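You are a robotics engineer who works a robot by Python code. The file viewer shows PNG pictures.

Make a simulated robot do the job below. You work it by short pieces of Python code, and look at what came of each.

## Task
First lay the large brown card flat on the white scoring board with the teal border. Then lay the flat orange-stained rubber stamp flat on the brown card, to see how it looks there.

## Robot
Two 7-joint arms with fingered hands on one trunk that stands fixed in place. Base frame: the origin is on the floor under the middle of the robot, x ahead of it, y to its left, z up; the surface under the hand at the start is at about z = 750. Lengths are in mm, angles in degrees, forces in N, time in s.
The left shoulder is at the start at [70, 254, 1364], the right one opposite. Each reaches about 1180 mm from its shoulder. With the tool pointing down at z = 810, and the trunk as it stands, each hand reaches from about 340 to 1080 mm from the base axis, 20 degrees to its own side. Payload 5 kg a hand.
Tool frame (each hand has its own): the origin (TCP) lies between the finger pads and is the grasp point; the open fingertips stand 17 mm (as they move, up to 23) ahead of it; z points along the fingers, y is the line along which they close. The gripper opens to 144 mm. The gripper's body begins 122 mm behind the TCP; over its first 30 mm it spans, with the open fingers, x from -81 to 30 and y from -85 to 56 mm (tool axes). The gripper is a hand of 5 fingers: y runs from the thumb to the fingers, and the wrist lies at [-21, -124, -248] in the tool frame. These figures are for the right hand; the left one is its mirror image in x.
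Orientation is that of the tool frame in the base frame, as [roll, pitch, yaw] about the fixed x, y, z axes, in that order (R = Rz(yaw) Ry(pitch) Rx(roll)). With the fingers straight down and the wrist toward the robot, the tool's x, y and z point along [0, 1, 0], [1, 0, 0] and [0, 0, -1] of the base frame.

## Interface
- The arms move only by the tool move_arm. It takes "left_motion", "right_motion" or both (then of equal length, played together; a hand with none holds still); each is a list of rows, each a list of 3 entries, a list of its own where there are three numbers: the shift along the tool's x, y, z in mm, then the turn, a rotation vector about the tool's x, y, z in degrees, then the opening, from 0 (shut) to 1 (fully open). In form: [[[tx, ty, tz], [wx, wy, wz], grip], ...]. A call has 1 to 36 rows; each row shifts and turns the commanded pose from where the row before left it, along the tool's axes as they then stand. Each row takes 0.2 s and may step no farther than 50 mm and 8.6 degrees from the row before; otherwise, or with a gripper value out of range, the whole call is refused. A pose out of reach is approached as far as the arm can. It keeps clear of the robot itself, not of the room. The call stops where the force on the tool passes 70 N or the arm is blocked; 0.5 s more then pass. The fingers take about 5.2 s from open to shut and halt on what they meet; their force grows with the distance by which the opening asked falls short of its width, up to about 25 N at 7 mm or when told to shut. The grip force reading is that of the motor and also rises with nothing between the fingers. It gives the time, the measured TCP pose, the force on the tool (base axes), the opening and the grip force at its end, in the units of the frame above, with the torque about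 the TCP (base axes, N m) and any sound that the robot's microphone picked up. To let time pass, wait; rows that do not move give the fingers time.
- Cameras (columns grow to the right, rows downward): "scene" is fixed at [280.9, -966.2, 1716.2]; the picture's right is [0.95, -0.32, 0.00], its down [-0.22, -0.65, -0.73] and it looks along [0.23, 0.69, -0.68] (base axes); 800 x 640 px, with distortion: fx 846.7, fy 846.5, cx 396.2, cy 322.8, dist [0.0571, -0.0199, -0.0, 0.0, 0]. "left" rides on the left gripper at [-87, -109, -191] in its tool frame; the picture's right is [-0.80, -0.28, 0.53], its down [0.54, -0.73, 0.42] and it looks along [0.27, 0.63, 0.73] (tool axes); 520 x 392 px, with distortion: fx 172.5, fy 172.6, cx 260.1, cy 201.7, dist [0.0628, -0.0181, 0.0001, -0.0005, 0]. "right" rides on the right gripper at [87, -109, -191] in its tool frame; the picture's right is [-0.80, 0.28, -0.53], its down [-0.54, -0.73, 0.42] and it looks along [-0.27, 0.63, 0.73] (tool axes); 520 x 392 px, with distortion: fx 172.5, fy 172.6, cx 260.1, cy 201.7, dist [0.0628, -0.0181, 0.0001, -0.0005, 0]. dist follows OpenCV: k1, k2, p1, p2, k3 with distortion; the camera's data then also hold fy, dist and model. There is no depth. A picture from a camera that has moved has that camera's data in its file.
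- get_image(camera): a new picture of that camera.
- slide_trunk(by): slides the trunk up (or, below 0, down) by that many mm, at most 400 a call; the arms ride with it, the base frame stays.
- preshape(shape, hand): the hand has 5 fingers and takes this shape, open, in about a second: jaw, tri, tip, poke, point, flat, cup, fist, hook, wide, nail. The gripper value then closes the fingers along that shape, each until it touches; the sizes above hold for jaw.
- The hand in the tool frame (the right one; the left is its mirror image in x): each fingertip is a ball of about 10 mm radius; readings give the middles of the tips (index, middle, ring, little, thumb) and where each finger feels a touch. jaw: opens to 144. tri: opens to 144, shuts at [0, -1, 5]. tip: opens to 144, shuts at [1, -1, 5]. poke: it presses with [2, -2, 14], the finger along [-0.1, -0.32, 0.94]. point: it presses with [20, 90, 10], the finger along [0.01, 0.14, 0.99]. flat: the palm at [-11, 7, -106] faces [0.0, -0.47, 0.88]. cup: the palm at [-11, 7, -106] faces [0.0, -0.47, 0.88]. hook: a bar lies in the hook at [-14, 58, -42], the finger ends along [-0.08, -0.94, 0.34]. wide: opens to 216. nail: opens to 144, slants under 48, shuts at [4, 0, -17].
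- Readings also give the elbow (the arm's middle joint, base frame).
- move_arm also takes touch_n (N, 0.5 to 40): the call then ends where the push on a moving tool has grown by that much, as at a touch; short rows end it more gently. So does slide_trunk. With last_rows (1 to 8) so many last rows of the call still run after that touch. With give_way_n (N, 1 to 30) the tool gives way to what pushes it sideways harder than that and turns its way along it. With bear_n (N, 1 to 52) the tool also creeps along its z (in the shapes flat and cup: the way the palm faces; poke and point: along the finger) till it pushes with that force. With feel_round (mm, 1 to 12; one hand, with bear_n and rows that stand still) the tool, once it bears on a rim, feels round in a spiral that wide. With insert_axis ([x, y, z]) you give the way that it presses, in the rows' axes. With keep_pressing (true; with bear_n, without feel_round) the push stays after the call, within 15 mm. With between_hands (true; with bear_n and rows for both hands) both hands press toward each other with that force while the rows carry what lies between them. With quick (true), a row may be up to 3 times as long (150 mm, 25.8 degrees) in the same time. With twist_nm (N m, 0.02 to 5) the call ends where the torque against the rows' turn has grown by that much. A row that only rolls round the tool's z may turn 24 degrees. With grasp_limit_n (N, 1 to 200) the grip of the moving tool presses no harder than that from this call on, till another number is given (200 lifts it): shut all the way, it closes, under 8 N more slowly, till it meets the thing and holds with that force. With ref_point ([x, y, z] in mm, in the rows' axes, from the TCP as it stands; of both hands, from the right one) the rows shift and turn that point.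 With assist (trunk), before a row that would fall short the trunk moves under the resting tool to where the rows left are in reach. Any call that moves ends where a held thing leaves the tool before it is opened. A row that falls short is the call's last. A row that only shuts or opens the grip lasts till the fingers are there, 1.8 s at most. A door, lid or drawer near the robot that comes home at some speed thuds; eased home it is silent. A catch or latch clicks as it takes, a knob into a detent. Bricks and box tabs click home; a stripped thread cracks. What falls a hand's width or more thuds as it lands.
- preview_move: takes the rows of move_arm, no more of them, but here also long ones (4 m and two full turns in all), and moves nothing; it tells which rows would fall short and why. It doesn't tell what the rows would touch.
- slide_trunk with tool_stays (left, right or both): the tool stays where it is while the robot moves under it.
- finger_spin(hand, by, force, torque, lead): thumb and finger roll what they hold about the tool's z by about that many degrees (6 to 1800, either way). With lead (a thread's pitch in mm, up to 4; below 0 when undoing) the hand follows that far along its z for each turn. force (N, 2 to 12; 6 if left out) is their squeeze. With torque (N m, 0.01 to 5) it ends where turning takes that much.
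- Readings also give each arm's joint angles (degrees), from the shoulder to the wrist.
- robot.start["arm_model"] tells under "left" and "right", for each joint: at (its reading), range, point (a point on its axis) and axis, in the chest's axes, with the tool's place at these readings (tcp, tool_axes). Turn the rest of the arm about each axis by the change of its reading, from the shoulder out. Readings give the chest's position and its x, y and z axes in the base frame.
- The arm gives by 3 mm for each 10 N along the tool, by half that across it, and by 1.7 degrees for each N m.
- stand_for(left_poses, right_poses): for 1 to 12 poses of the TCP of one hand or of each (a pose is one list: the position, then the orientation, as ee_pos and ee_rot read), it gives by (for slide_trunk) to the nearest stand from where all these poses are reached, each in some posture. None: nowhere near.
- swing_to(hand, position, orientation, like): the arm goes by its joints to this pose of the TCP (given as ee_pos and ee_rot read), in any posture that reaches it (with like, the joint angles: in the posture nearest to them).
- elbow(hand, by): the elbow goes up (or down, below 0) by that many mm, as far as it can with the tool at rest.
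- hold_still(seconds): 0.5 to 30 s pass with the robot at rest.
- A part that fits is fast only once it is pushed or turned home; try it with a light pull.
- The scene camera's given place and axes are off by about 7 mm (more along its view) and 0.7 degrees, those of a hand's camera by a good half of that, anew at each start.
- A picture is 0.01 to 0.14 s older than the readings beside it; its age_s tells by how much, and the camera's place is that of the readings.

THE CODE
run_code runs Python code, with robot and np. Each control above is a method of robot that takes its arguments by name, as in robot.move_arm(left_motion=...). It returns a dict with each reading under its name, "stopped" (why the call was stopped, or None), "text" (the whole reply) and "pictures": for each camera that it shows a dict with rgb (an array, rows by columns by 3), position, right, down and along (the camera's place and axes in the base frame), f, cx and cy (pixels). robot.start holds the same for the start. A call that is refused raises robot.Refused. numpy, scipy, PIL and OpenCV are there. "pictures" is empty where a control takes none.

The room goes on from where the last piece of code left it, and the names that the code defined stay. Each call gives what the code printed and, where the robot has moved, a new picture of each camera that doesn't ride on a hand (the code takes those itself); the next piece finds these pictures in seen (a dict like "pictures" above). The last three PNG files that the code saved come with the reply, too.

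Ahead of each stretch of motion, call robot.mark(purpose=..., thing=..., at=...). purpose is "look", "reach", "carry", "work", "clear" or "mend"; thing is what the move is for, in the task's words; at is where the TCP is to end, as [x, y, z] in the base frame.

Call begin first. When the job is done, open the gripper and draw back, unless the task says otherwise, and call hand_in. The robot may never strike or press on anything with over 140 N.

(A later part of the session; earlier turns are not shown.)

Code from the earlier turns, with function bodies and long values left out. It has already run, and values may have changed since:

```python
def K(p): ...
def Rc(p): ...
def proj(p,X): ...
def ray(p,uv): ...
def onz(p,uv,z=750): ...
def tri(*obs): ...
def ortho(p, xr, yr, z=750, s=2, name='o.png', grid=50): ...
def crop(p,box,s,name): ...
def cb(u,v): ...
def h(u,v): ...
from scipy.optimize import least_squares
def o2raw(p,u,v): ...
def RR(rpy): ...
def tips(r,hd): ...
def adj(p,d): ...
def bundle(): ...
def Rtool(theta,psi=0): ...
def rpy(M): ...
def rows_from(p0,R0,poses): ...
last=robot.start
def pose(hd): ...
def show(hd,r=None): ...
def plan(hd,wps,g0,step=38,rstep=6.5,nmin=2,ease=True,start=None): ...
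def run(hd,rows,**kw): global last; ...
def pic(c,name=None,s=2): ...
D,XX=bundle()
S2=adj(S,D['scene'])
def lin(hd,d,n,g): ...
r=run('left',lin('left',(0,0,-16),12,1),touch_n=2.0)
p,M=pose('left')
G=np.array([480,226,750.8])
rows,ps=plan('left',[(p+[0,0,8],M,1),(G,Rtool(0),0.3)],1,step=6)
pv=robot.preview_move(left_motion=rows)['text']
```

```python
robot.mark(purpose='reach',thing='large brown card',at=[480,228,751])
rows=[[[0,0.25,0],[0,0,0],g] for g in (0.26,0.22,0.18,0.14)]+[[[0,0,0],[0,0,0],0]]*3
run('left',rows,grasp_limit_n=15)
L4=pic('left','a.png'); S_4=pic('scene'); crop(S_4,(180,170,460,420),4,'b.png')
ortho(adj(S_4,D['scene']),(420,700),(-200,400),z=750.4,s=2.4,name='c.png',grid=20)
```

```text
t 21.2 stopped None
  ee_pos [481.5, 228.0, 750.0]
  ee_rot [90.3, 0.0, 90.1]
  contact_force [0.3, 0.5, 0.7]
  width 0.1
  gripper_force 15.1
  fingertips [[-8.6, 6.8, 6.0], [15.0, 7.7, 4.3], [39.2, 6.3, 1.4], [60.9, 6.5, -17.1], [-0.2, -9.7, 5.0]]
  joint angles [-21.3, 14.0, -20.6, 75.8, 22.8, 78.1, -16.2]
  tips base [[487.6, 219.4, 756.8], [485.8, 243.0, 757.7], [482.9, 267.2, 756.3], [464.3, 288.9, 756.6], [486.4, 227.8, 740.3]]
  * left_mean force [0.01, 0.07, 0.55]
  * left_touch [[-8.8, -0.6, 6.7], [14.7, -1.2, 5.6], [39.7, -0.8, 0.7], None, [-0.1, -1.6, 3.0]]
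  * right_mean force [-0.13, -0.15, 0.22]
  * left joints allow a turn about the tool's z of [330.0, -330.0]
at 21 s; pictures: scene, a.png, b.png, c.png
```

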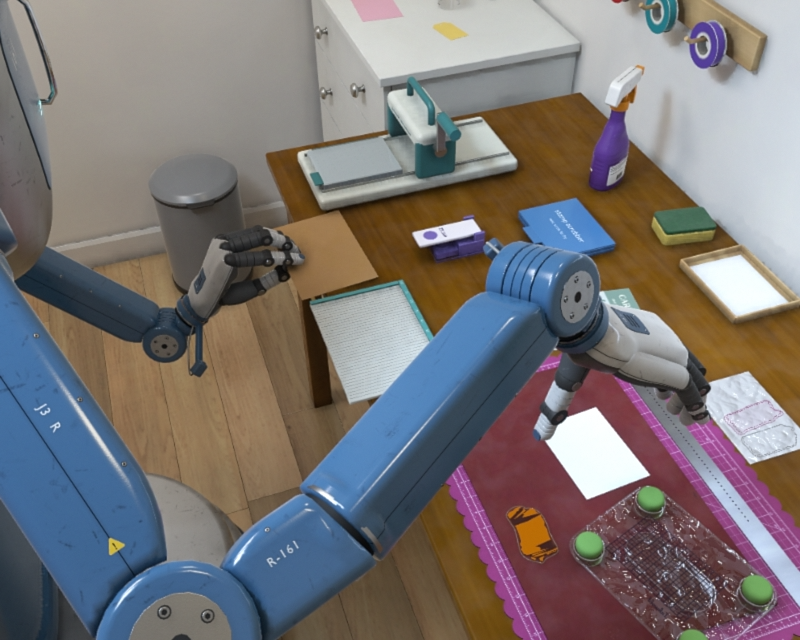

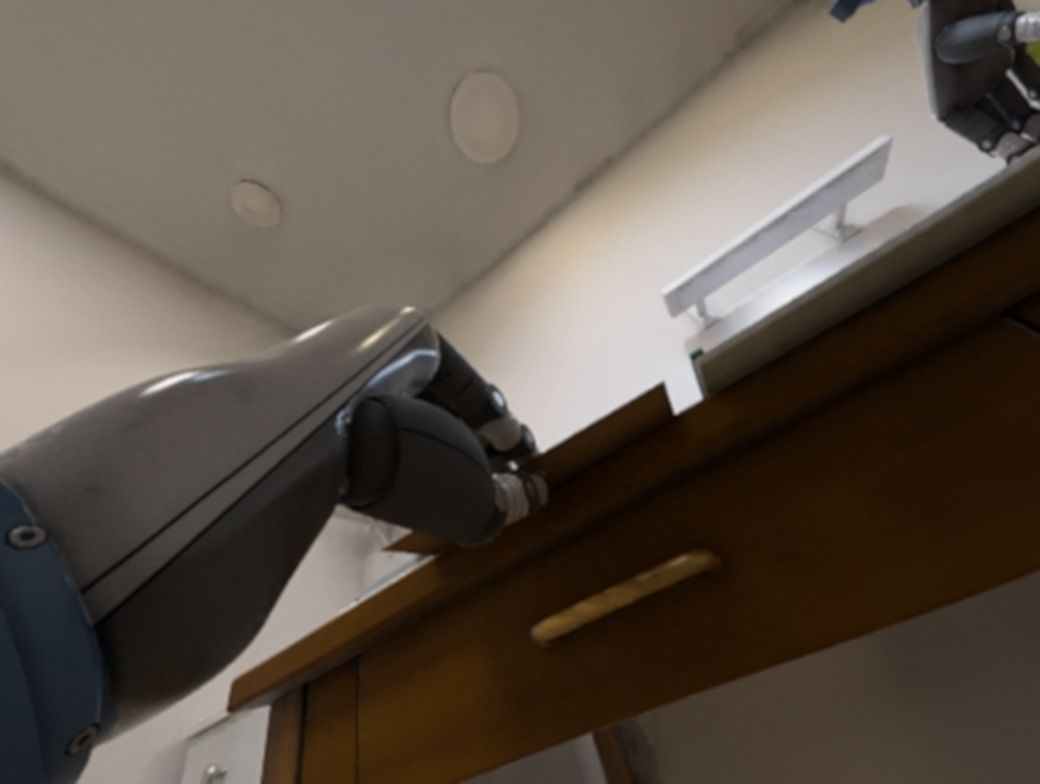

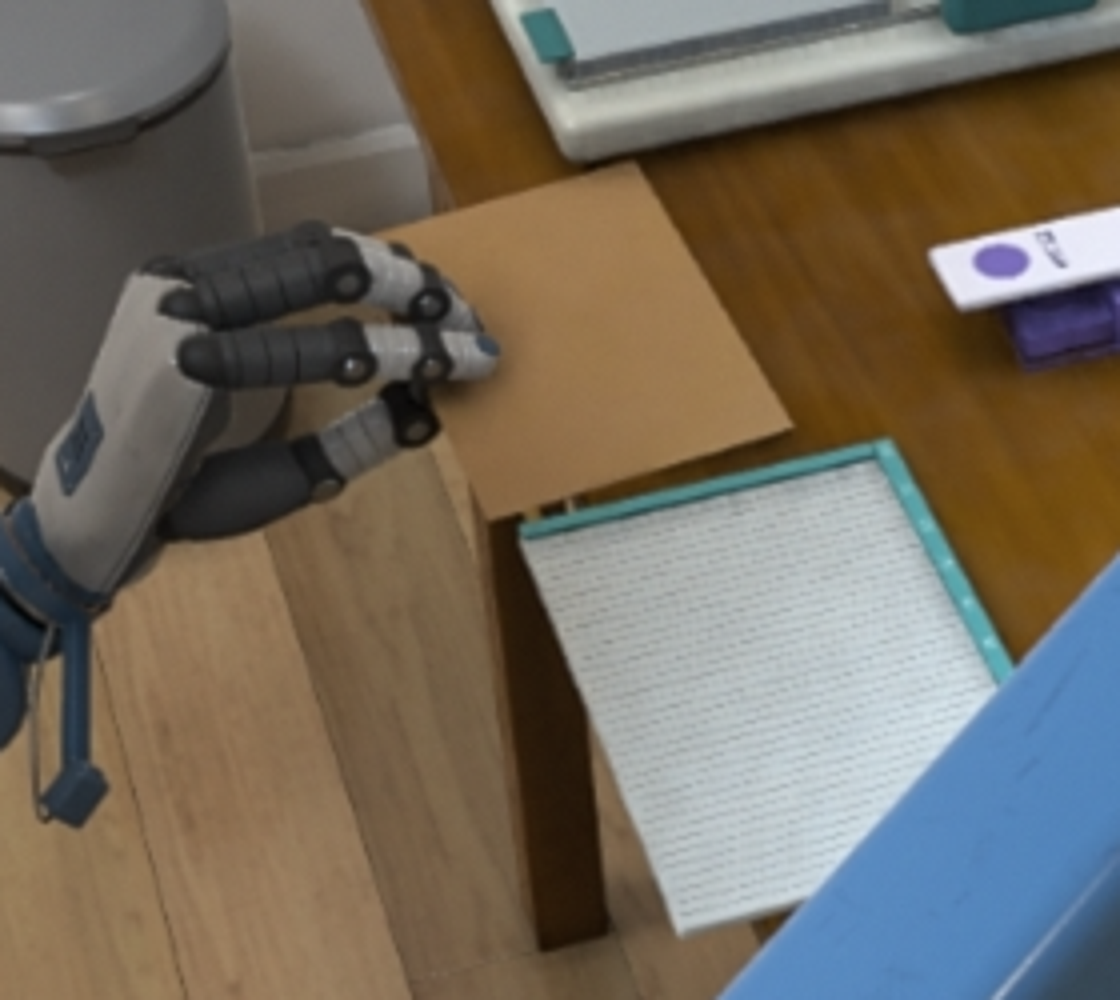

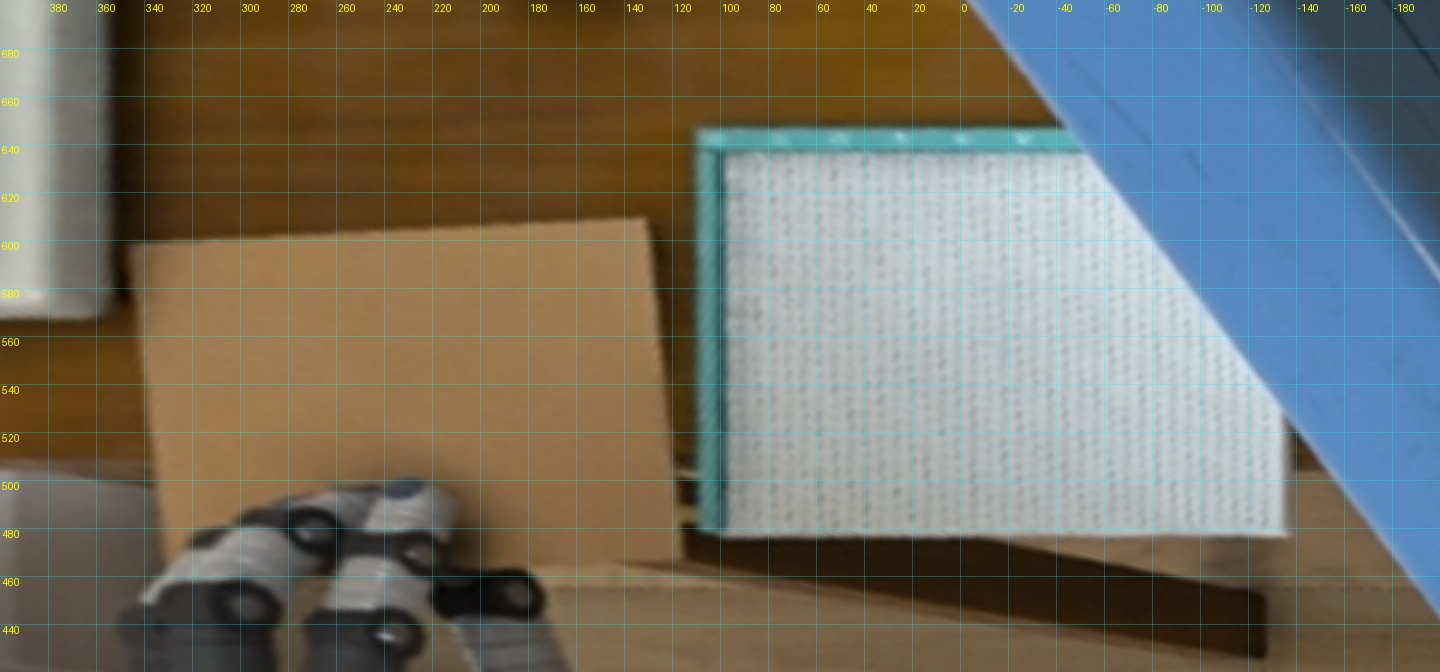

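```python
p,M=pose('left')
robot.mark(purpose='carry',thing='large brown card',at=[455,-24.5,760])
rows,ps=plan('left',[((481,226,772),Rtool(0),0),((476,185,792),Rtool(0,-.4),0),((458,10,792),Rtool(0,-2.5),0),((454,-24.5,776),Rtool(0,-2.7),0)],0,step=16)
print(len(rows))
pv=robot.preview_move(left_motion=rows)['text']; print(pv)
if pv.startswith('every row'):
    run('left',rows)
    L5=pic('left','a.png'); S_5=pic('scene'); crop(S_5,(180,220,460,470),4,'b.png')
    ortho(adj(S_5,D['scene']),(400,700),(-200,200),z=last['left_ee_pos'][2]-1,s=3,name='c.png',grid=20)
```

```text
20
every row is in reach
left fingertips at the last pose, as now bent (base frame): [[458.0, -35.0, 783.0], [457.0, -11.0, 784.0], [455.0, 13.0, 783.0], [439.0, 36.0, 782.0], [457.0, -26.0, 766.0]]
t 25.7 stopped None
  ee_pos [454.3, -25.8, 776.3]
  ee_rot [90.1, -0.3, 87.3]
  contact_force [-0.3, -0.6, 0.1]
  width 0.1
  gripper_force 15.1
  fingertips [[-8.6, 6.8, 6.0], [15.3, 7.4, 3.9], [39.8, 5.2, -0.1], [60.9, 6.5, -17.1], [-1.1, -8.5, 4.0]]
  joint angles [-19.4, 0.3, -34.1, 73.4, 16.6, 77.3, -31.2]
  tips base [[459.9, -34.7, 783.0], [458.9, -10.7, 783.8], [456.1, 13.9, 781.7], [440.1, 35.8, 783.1], [458.2, -27.0, 767.8]]
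  * left_touch [[-9.1, -0.2, 5.3], [15.8, -1.8, 3.9], [39.4, -3.1, 0.3], None, [0.7, -0.5, 4.3]]
  * left joints allow a turn about the tool's z of [280.0, -10.0]
at 26 s; pictures: scene, a.png, b.png, c.png
```

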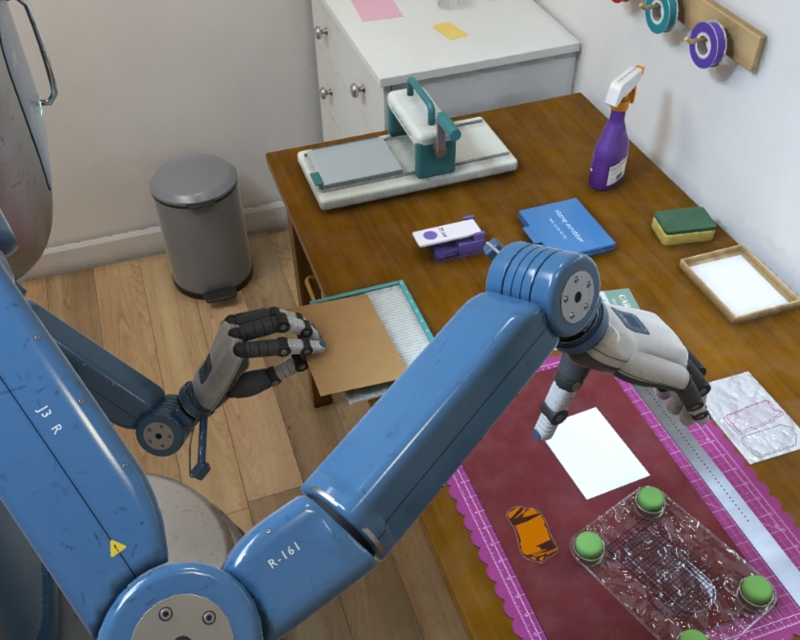

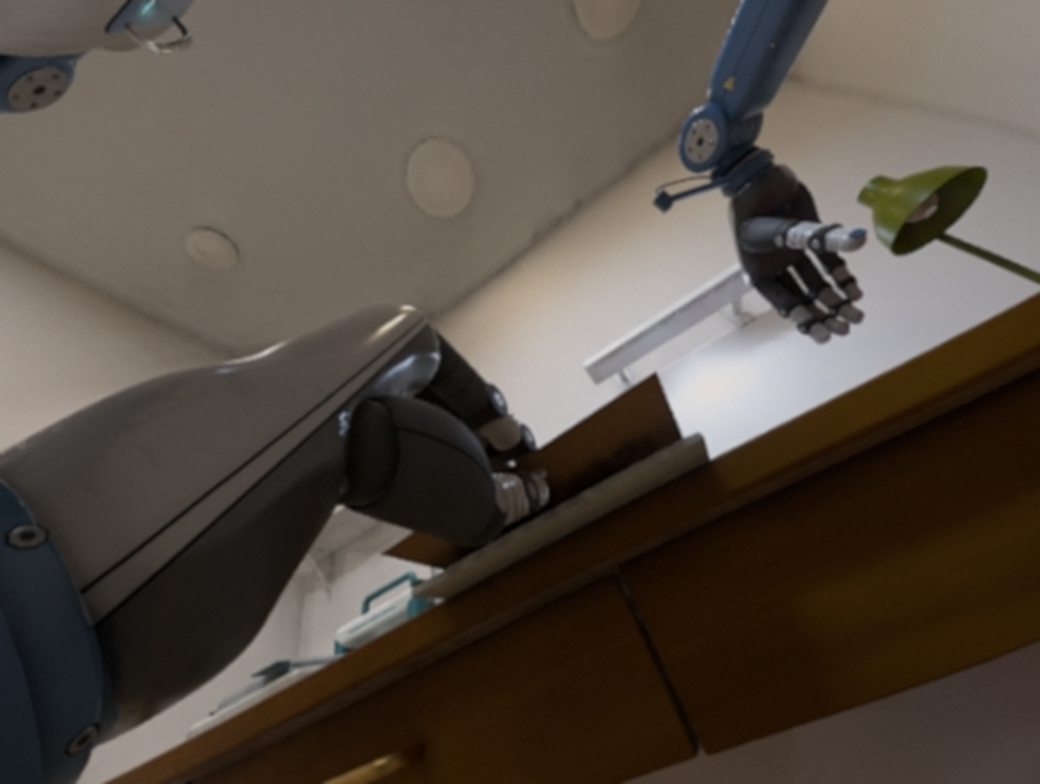

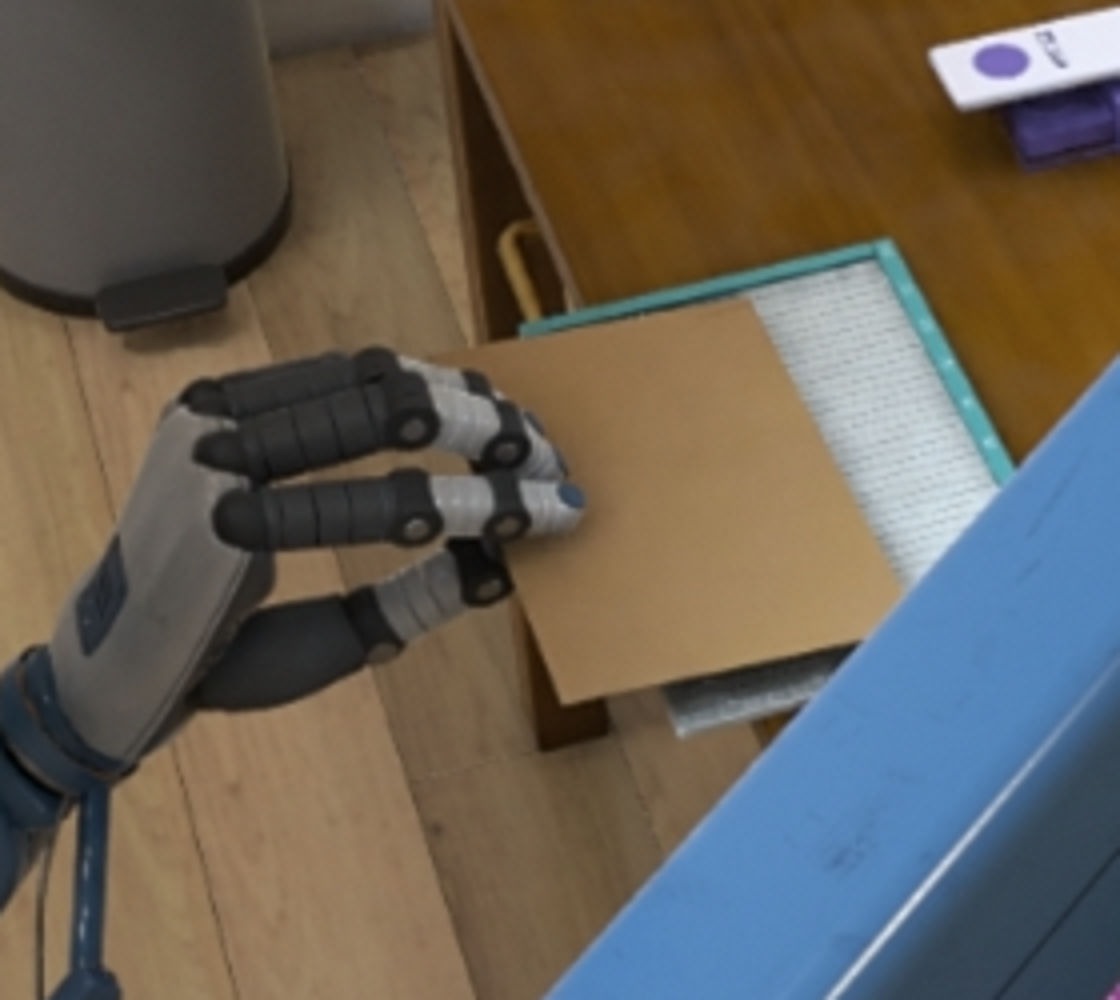

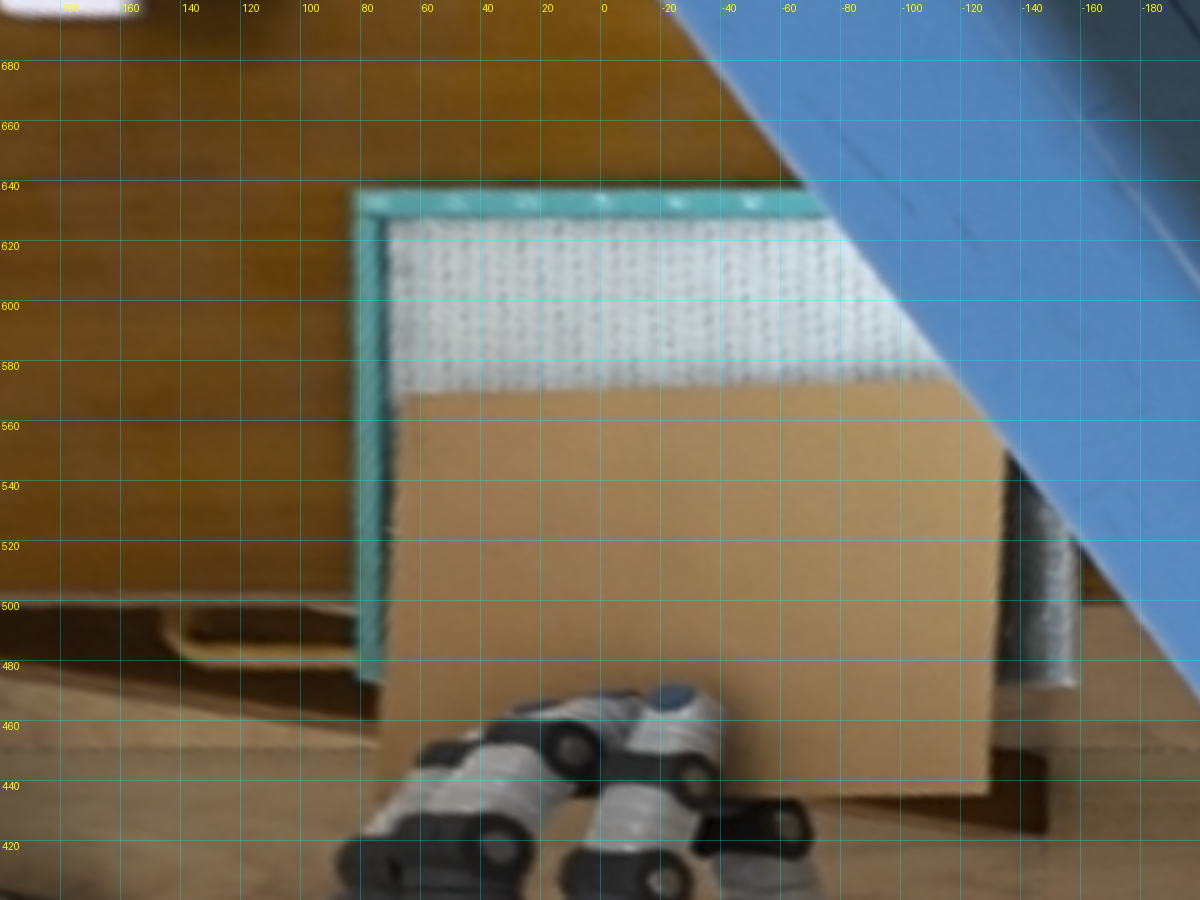

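```python
def cr(box,s): return lambda u,v:(box[0]+(u+.5)/s-.5,box[1]+(v+.5)/s-.5)
c5=cr((180,220),4); S5=adj(S_5,D['scene']); L5a=adj(L5,D['left'])
print('near right',tri((S5,c5(562,704)),(L5a,h(656,373))))
print('board near right bottom',tri((S5,c5(681,738)),(L5a,h(697,441))), 'top',onz(L5a,h(699,432),758),onz(S5,c5(680,730),758))
C=np.array([[69.85,107.95,0],[69.85,-107.95,0],[-69.85,-107.95,0],[-69.85,107.95,0]])
def cardpts(x): return C@RR(x[3:]).T+x[:3]
def dline(p,a,b,uv):
    A,B=proj(p,np.array([a,b])); d=(B-A)/np.linalg.norm(B-A); e=np.array(uv)-A; return d[0]*e[1]-d[1]*e[0]
def res(x):
    Q=cardpts(x); r=[]
    for p,i,uv in [(S5,0,c5(750,298)),(S5,2,c5(562,704)),(L5a,2,h(656,373)),(L5a,3,h(384,553))]: r+=list(proj(p,Q[i][None])[0]-uv)
    r+=[dline(S5,Q[0],Q[1],c5(905,588)),dline(S5,Q[1],Q[2],c5(862,639)),dline(S5,Q[3],Q[0],c5(440,355))]
    return r
s=least_squares(res,[505,-27,775,0,0,0]); print(s.x,s.fun); print(cardpts(s.x))
print('fence inner foot',onz(S2,cb(203,626),758),onz(S2,cb(645,525),758))
crop(L5,(180,170,380,320),5,'a.png')
```

```text
near right (array([ 434.5, -133.5,  781.2]), [0.4, 0.4])
board near right bottom (array([ 477.3, -135. ,  750.3]), [2.2, 2.2]) top [ 481.7 -138.3  758. ] [ 476.5 -140.6  758. ]
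[504.7 -26.6 771.7  -3.2   3.8  -0. ] [ 0.1 -0.4  0.6 -0.4  0.7 -0.6 -0.2  0.7 -0.6  0.1  0.7]
[[ 574.1   81.1  761.1]
 [ 574.8 -134.5  773.1]
 [ 435.4 -134.4  782.3]
 [ 434.7   81.2  770.4]]
fence inner foot [476.2  89.8 758. ] [633.1  89.1 758. ]
at 26 s; pictures: a.png
```

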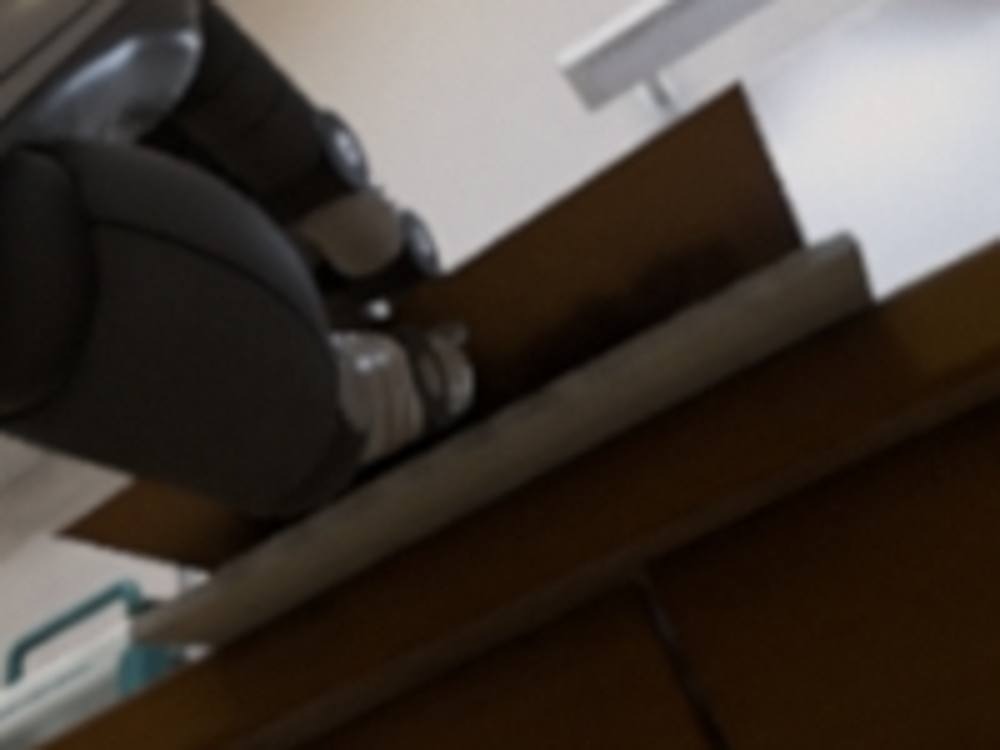

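```python
p,M=pose('left')
robot.mark(purpose='carry',thing='large brown card',at=[456,-25,759.5])
rows,ps=plan('left',[((456,-25.3,759.8),M,0)],0,step=4)
run('left',rows,touch_n=3)
L6=pic('left'); crop(L6,(180,170,380,320),5,'a.png'); S_6=pic('scene'); crop(S_6,(180,220,460,470),4,'b.png')
ortho(adj(S_6,D['scene']),(400,700),(-200,200),z=758.3,s=3,name='c.png',grid=20)
```

```text
t 27.4 stopped None
  ee_pos [454.4, -25.8, 760.2]
  ee_rot [90.1, -0.1, 87.3]
  contact_force [0.3, -0.5, 1.8]
  width 0.1
  gripper_force 14.8
  fingertips [[-8.6, 6.8, 6.0], [15.0, 7.7, 4.1], [38.8, 6.1, 1.2], [60.9, 6.5, -17.1], [-1.1, -10.8, 3.4]]
  joint angles [-18.1, -0.4, -34.0, 69.7, 16.7, 79.5, -30.2]
  tips base [[460.0, -34.7, 767.0], [459.2, -11.0, 767.9], [457.4, 12.9, 766.4], [440.2, 35.8, 766.8], [457.7, -27.0, 749.4]]
  * left_touch [[-9.1, -1.2, 6.0], [14.5, -0.9, 4.3], [38.9, -1.4, 2.0], [60.5, -2.2, -17.4], [-0.6, -1.1, 3.6]]
  * left joints allow a turn about the tool's z of [290.0, -10.0]
at 27 s; pictures: scene, a.png, b.png, c.png
```

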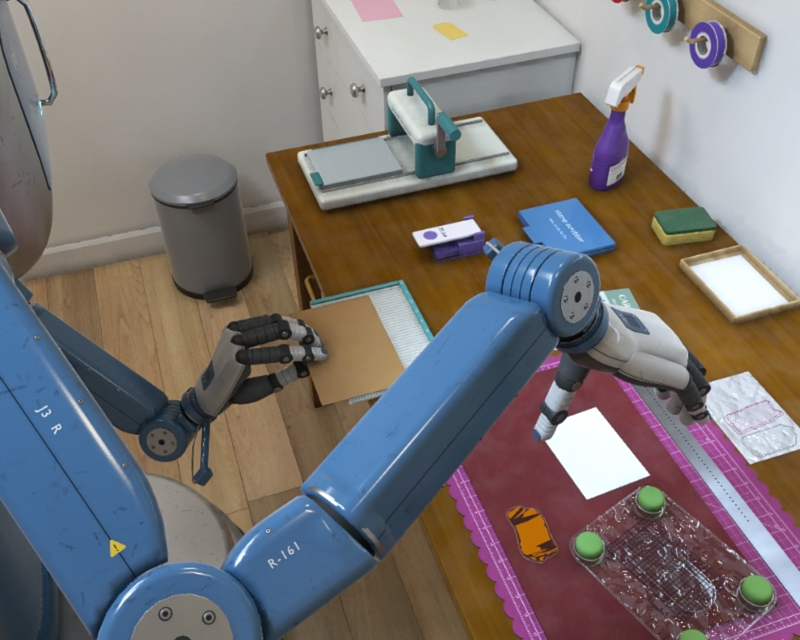

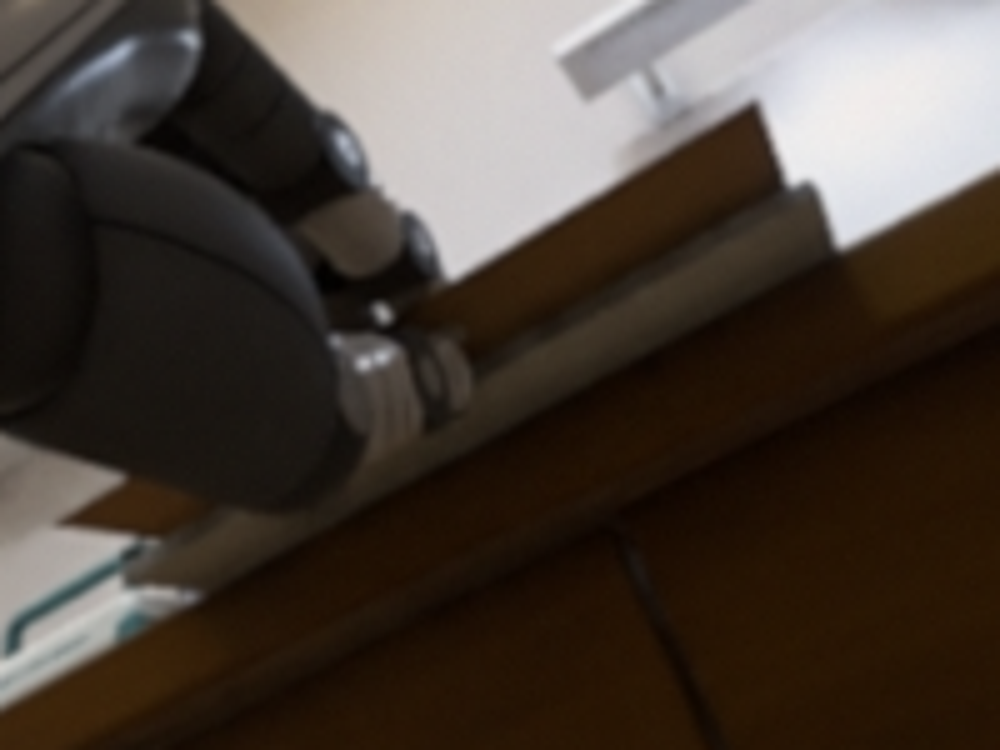

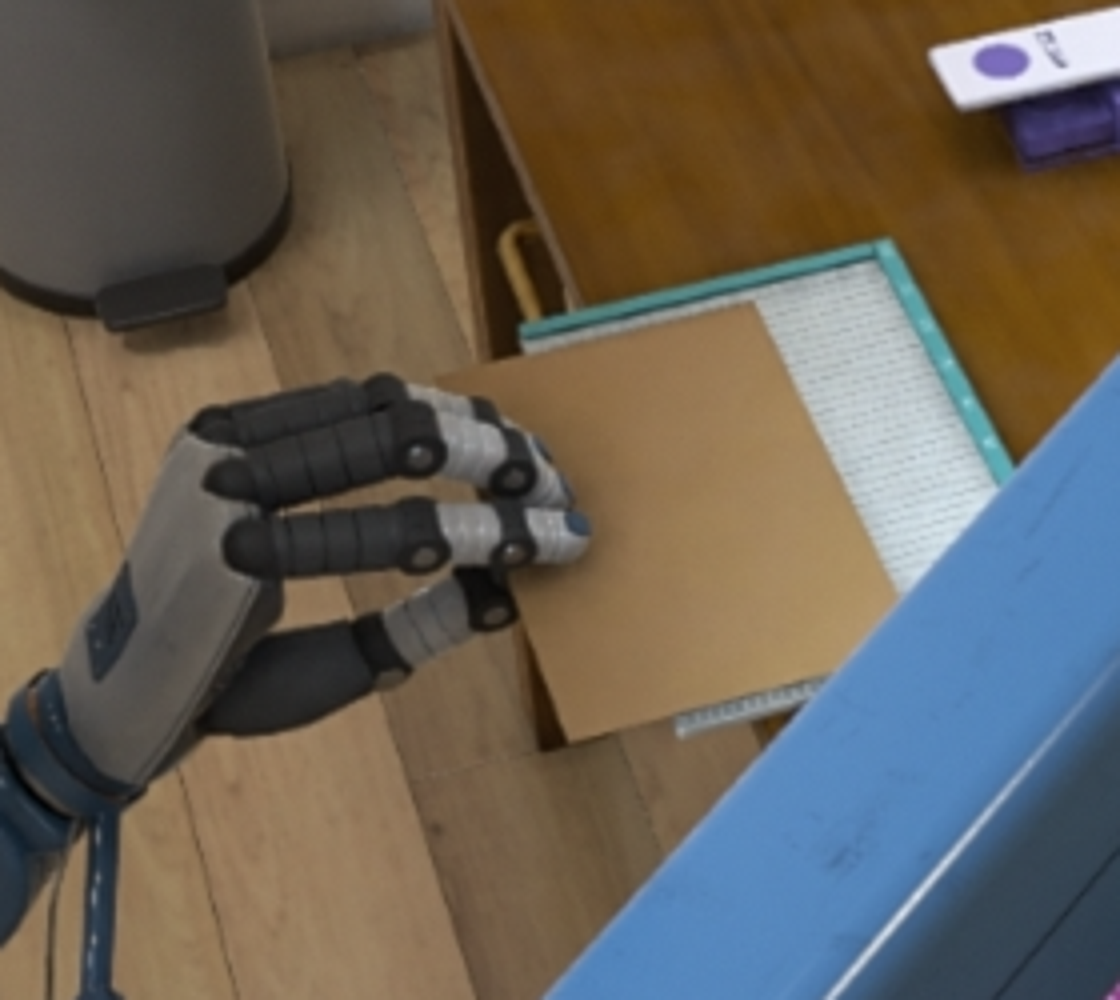

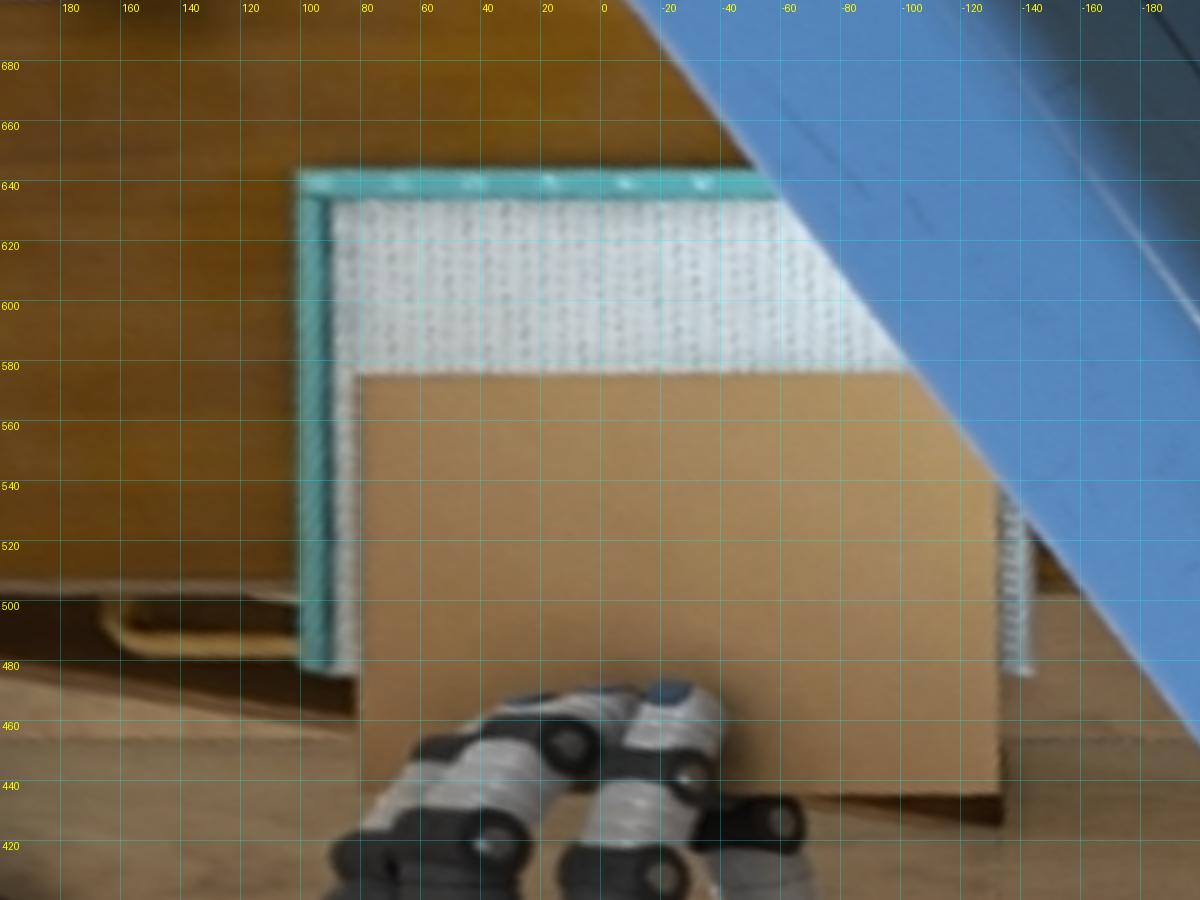

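```python
p,M=pose('left')
robot.mark(purpose='reach',thing='large brown card',at=[479,-29,729])
rows0=[[[0,0,0],[0,0,0],0.15]]
rows,ps=plan('left',[((479,-29,736.5),Rtool(40,0),0.65)],0.15,step=6)
rows=rows0+rows
pv=robot.preview_move(left_motion=rows+rows_from(ps[-1][0],ps[-1][1],[((479,-29,726),Rtool(40),.65),((530,-29,726),Rtool(40),.65)]))['text']; print(len(rows),pv)
if pv.startswith('every row'):
    run('left',rows)
    L7=pic('left','a.png'); S_7=pic('scene'); crop(S_7,(180,220,460,470),4,'b.png')
    ortho(adj(S_7,D['scene']),(400,700),(-200,200),z=758.3,s=3,name='c.png',grid=20)
```

```text
14 every row is in reach
left fingertips at the last pose, as now bent (base frame): [[539.0, -37.0, 727.0], [538.0, -13.0, 729.0], [535.0, 11.0, 729.0], [521.0, 33.0, 741.0], [527.0, -29.0, 715.0]]
t 32.8 stopped None
  ee_pos [480.2, -28.7, 735.0]
  ee_rot [129.9, -0.1, 89.8]
  contact_force [0.5, 0.5, -1.1]
  width 91.2
  gripper_force 0.0
  fingertips [[-8.9, 57.1, 6.2], [17.1, 56.9, 6.4], [40.2, 57.6, 0.7], [59.7, 57.8, -17.3], [-0.9, -58.7, 4.2]]
  joint angles [-20.9, 9.1, -45.0, 99.6, 74.3, 47.0, -76.9]
  tips base [[521.6, -37.8, 774.8], [521.7, -11.8, 774.6], [517.8, 11.3, 778.8], [504.2, 30.8, 790.5], [445.8, -29.4, 687.3]]
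  * left joints allow a turn about the tool's z of [40.0, -20.0]
at 33 s; pictures: scene, a.png, b.png, c.png
```

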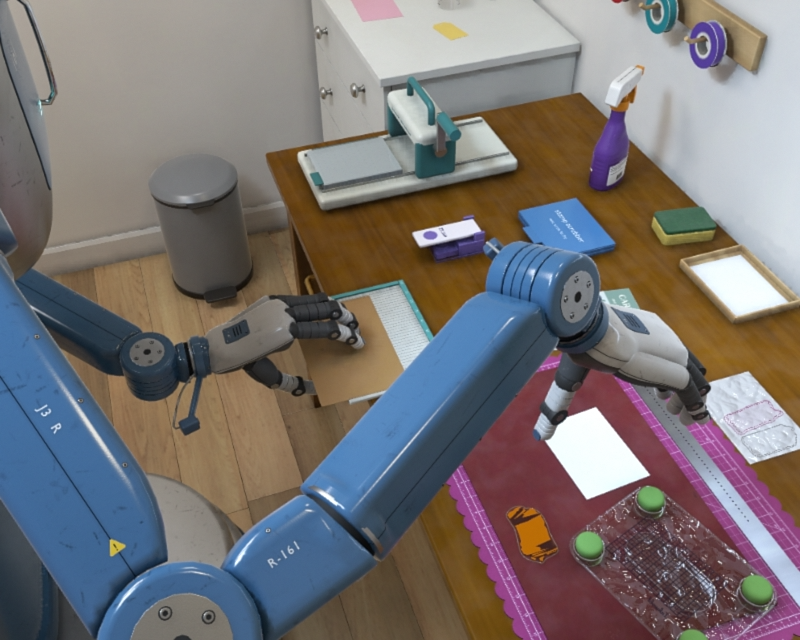

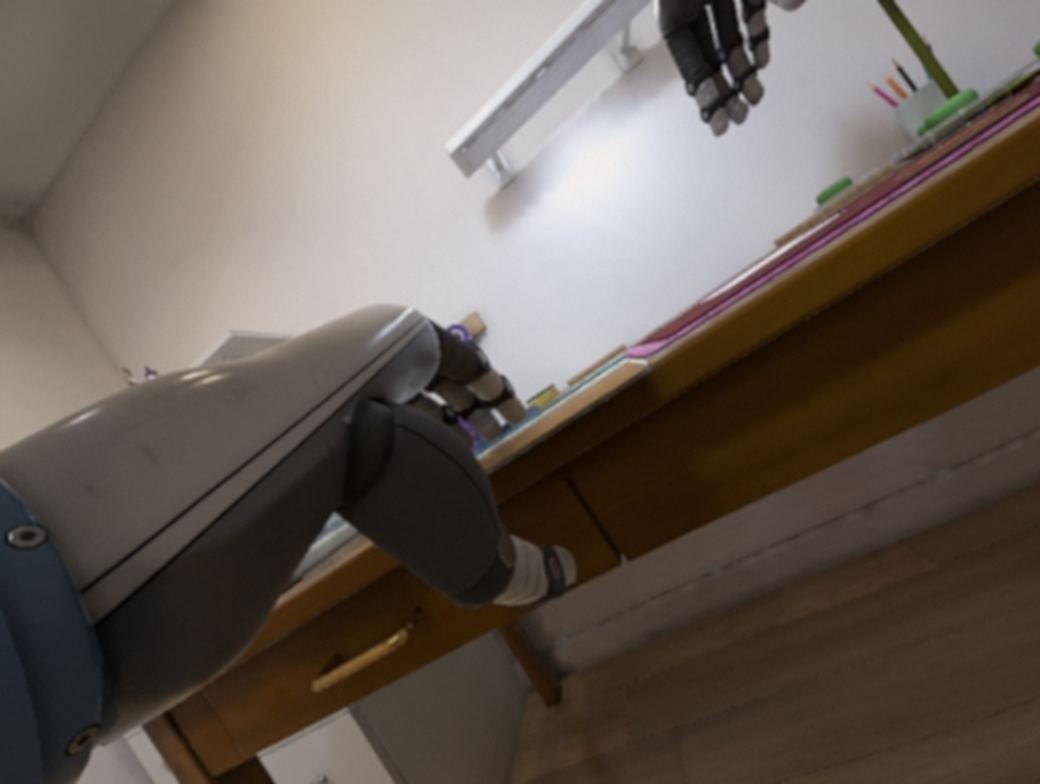

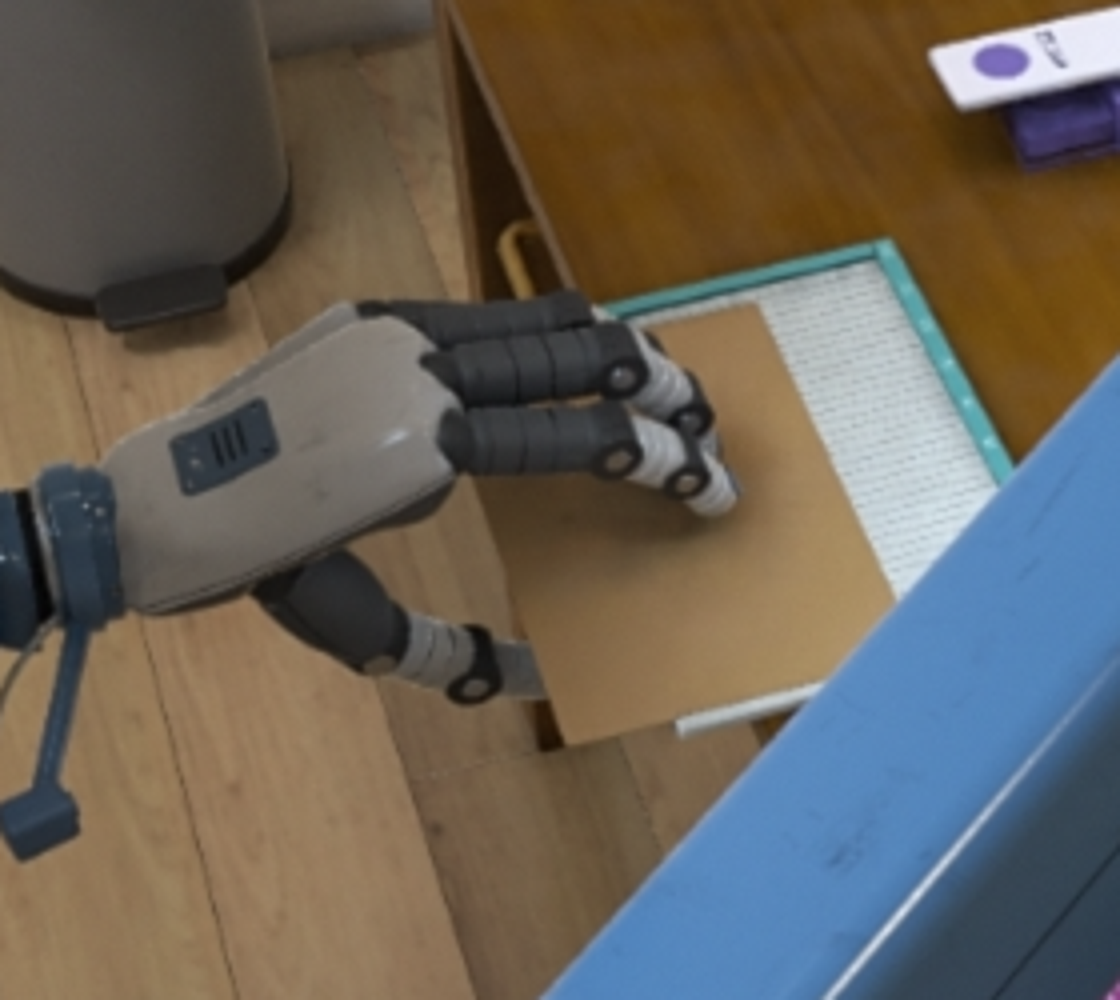

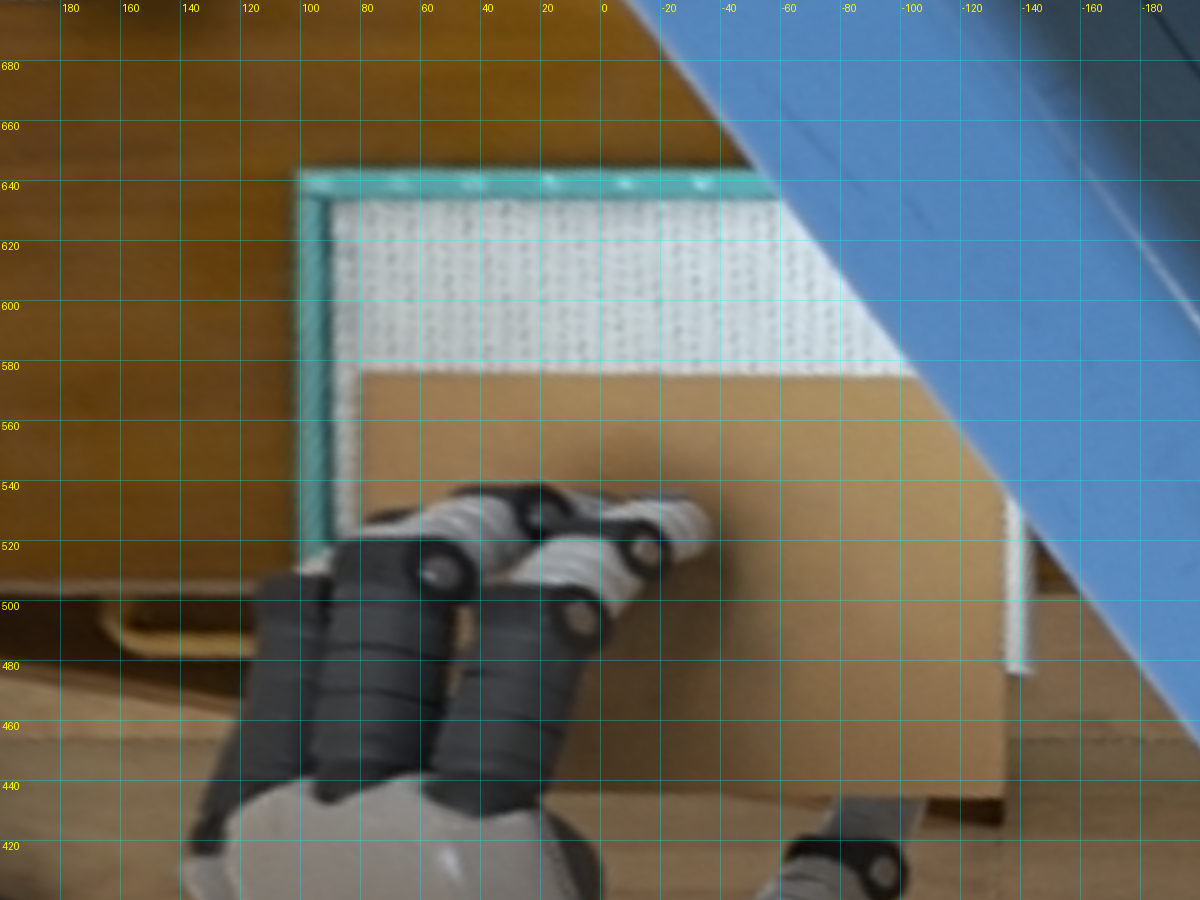

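```python
r=run('left',lin('left',(0,0,-8.5),8,.65),touch_n=1.5)
p,M=pose('left')
if 'left_touch' in r:
    robot.mark(purpose='work',thing='large brown card',at=(p+[51,0,0]).tolist())
    run('left',lin('left',(25,0,0),6,.65),touch_n=8)
S_8=pic('scene'); crop(S_8,(180,220,460,470),4,'b.png')
ortho(adj(S_8,D['scene']),(400,700),(-200,200),z=758.3,s=3,name='c.png',grid=20)
```

```text
t 34.8 stopped None
  ee_pos [479.6, -27.5, 726.6]
  ee_rot [129.8, -0.1, 89.7]
  contact_force [0.0, 0.1, 0.3]
  width 91.4
  gripper_force 0.1
  fingertips [[-8.9, 57.1, 6.2], [17.1, 56.9, 6.4], [40.2, 57.6, 0.7], [59.7, 57.8, -17.3], [-0.9, -58.7, 4.2]]
  joint angles [-20.5, 9.2, -45.2, 98.3, 73.6, 47.5, -75.5]
  tips base [[520.9, -36.7, 766.5], [521.0, -10.7, 766.2], [517.2, 12.4, 770.5], [503.6, 32.0, 782.2], [445.2, -28.1, 678.8]]
  * left joints allow a turn about the tool's z of [40.0, -20.0]
at 35 s; pictures: scene, b.png, c.png
```

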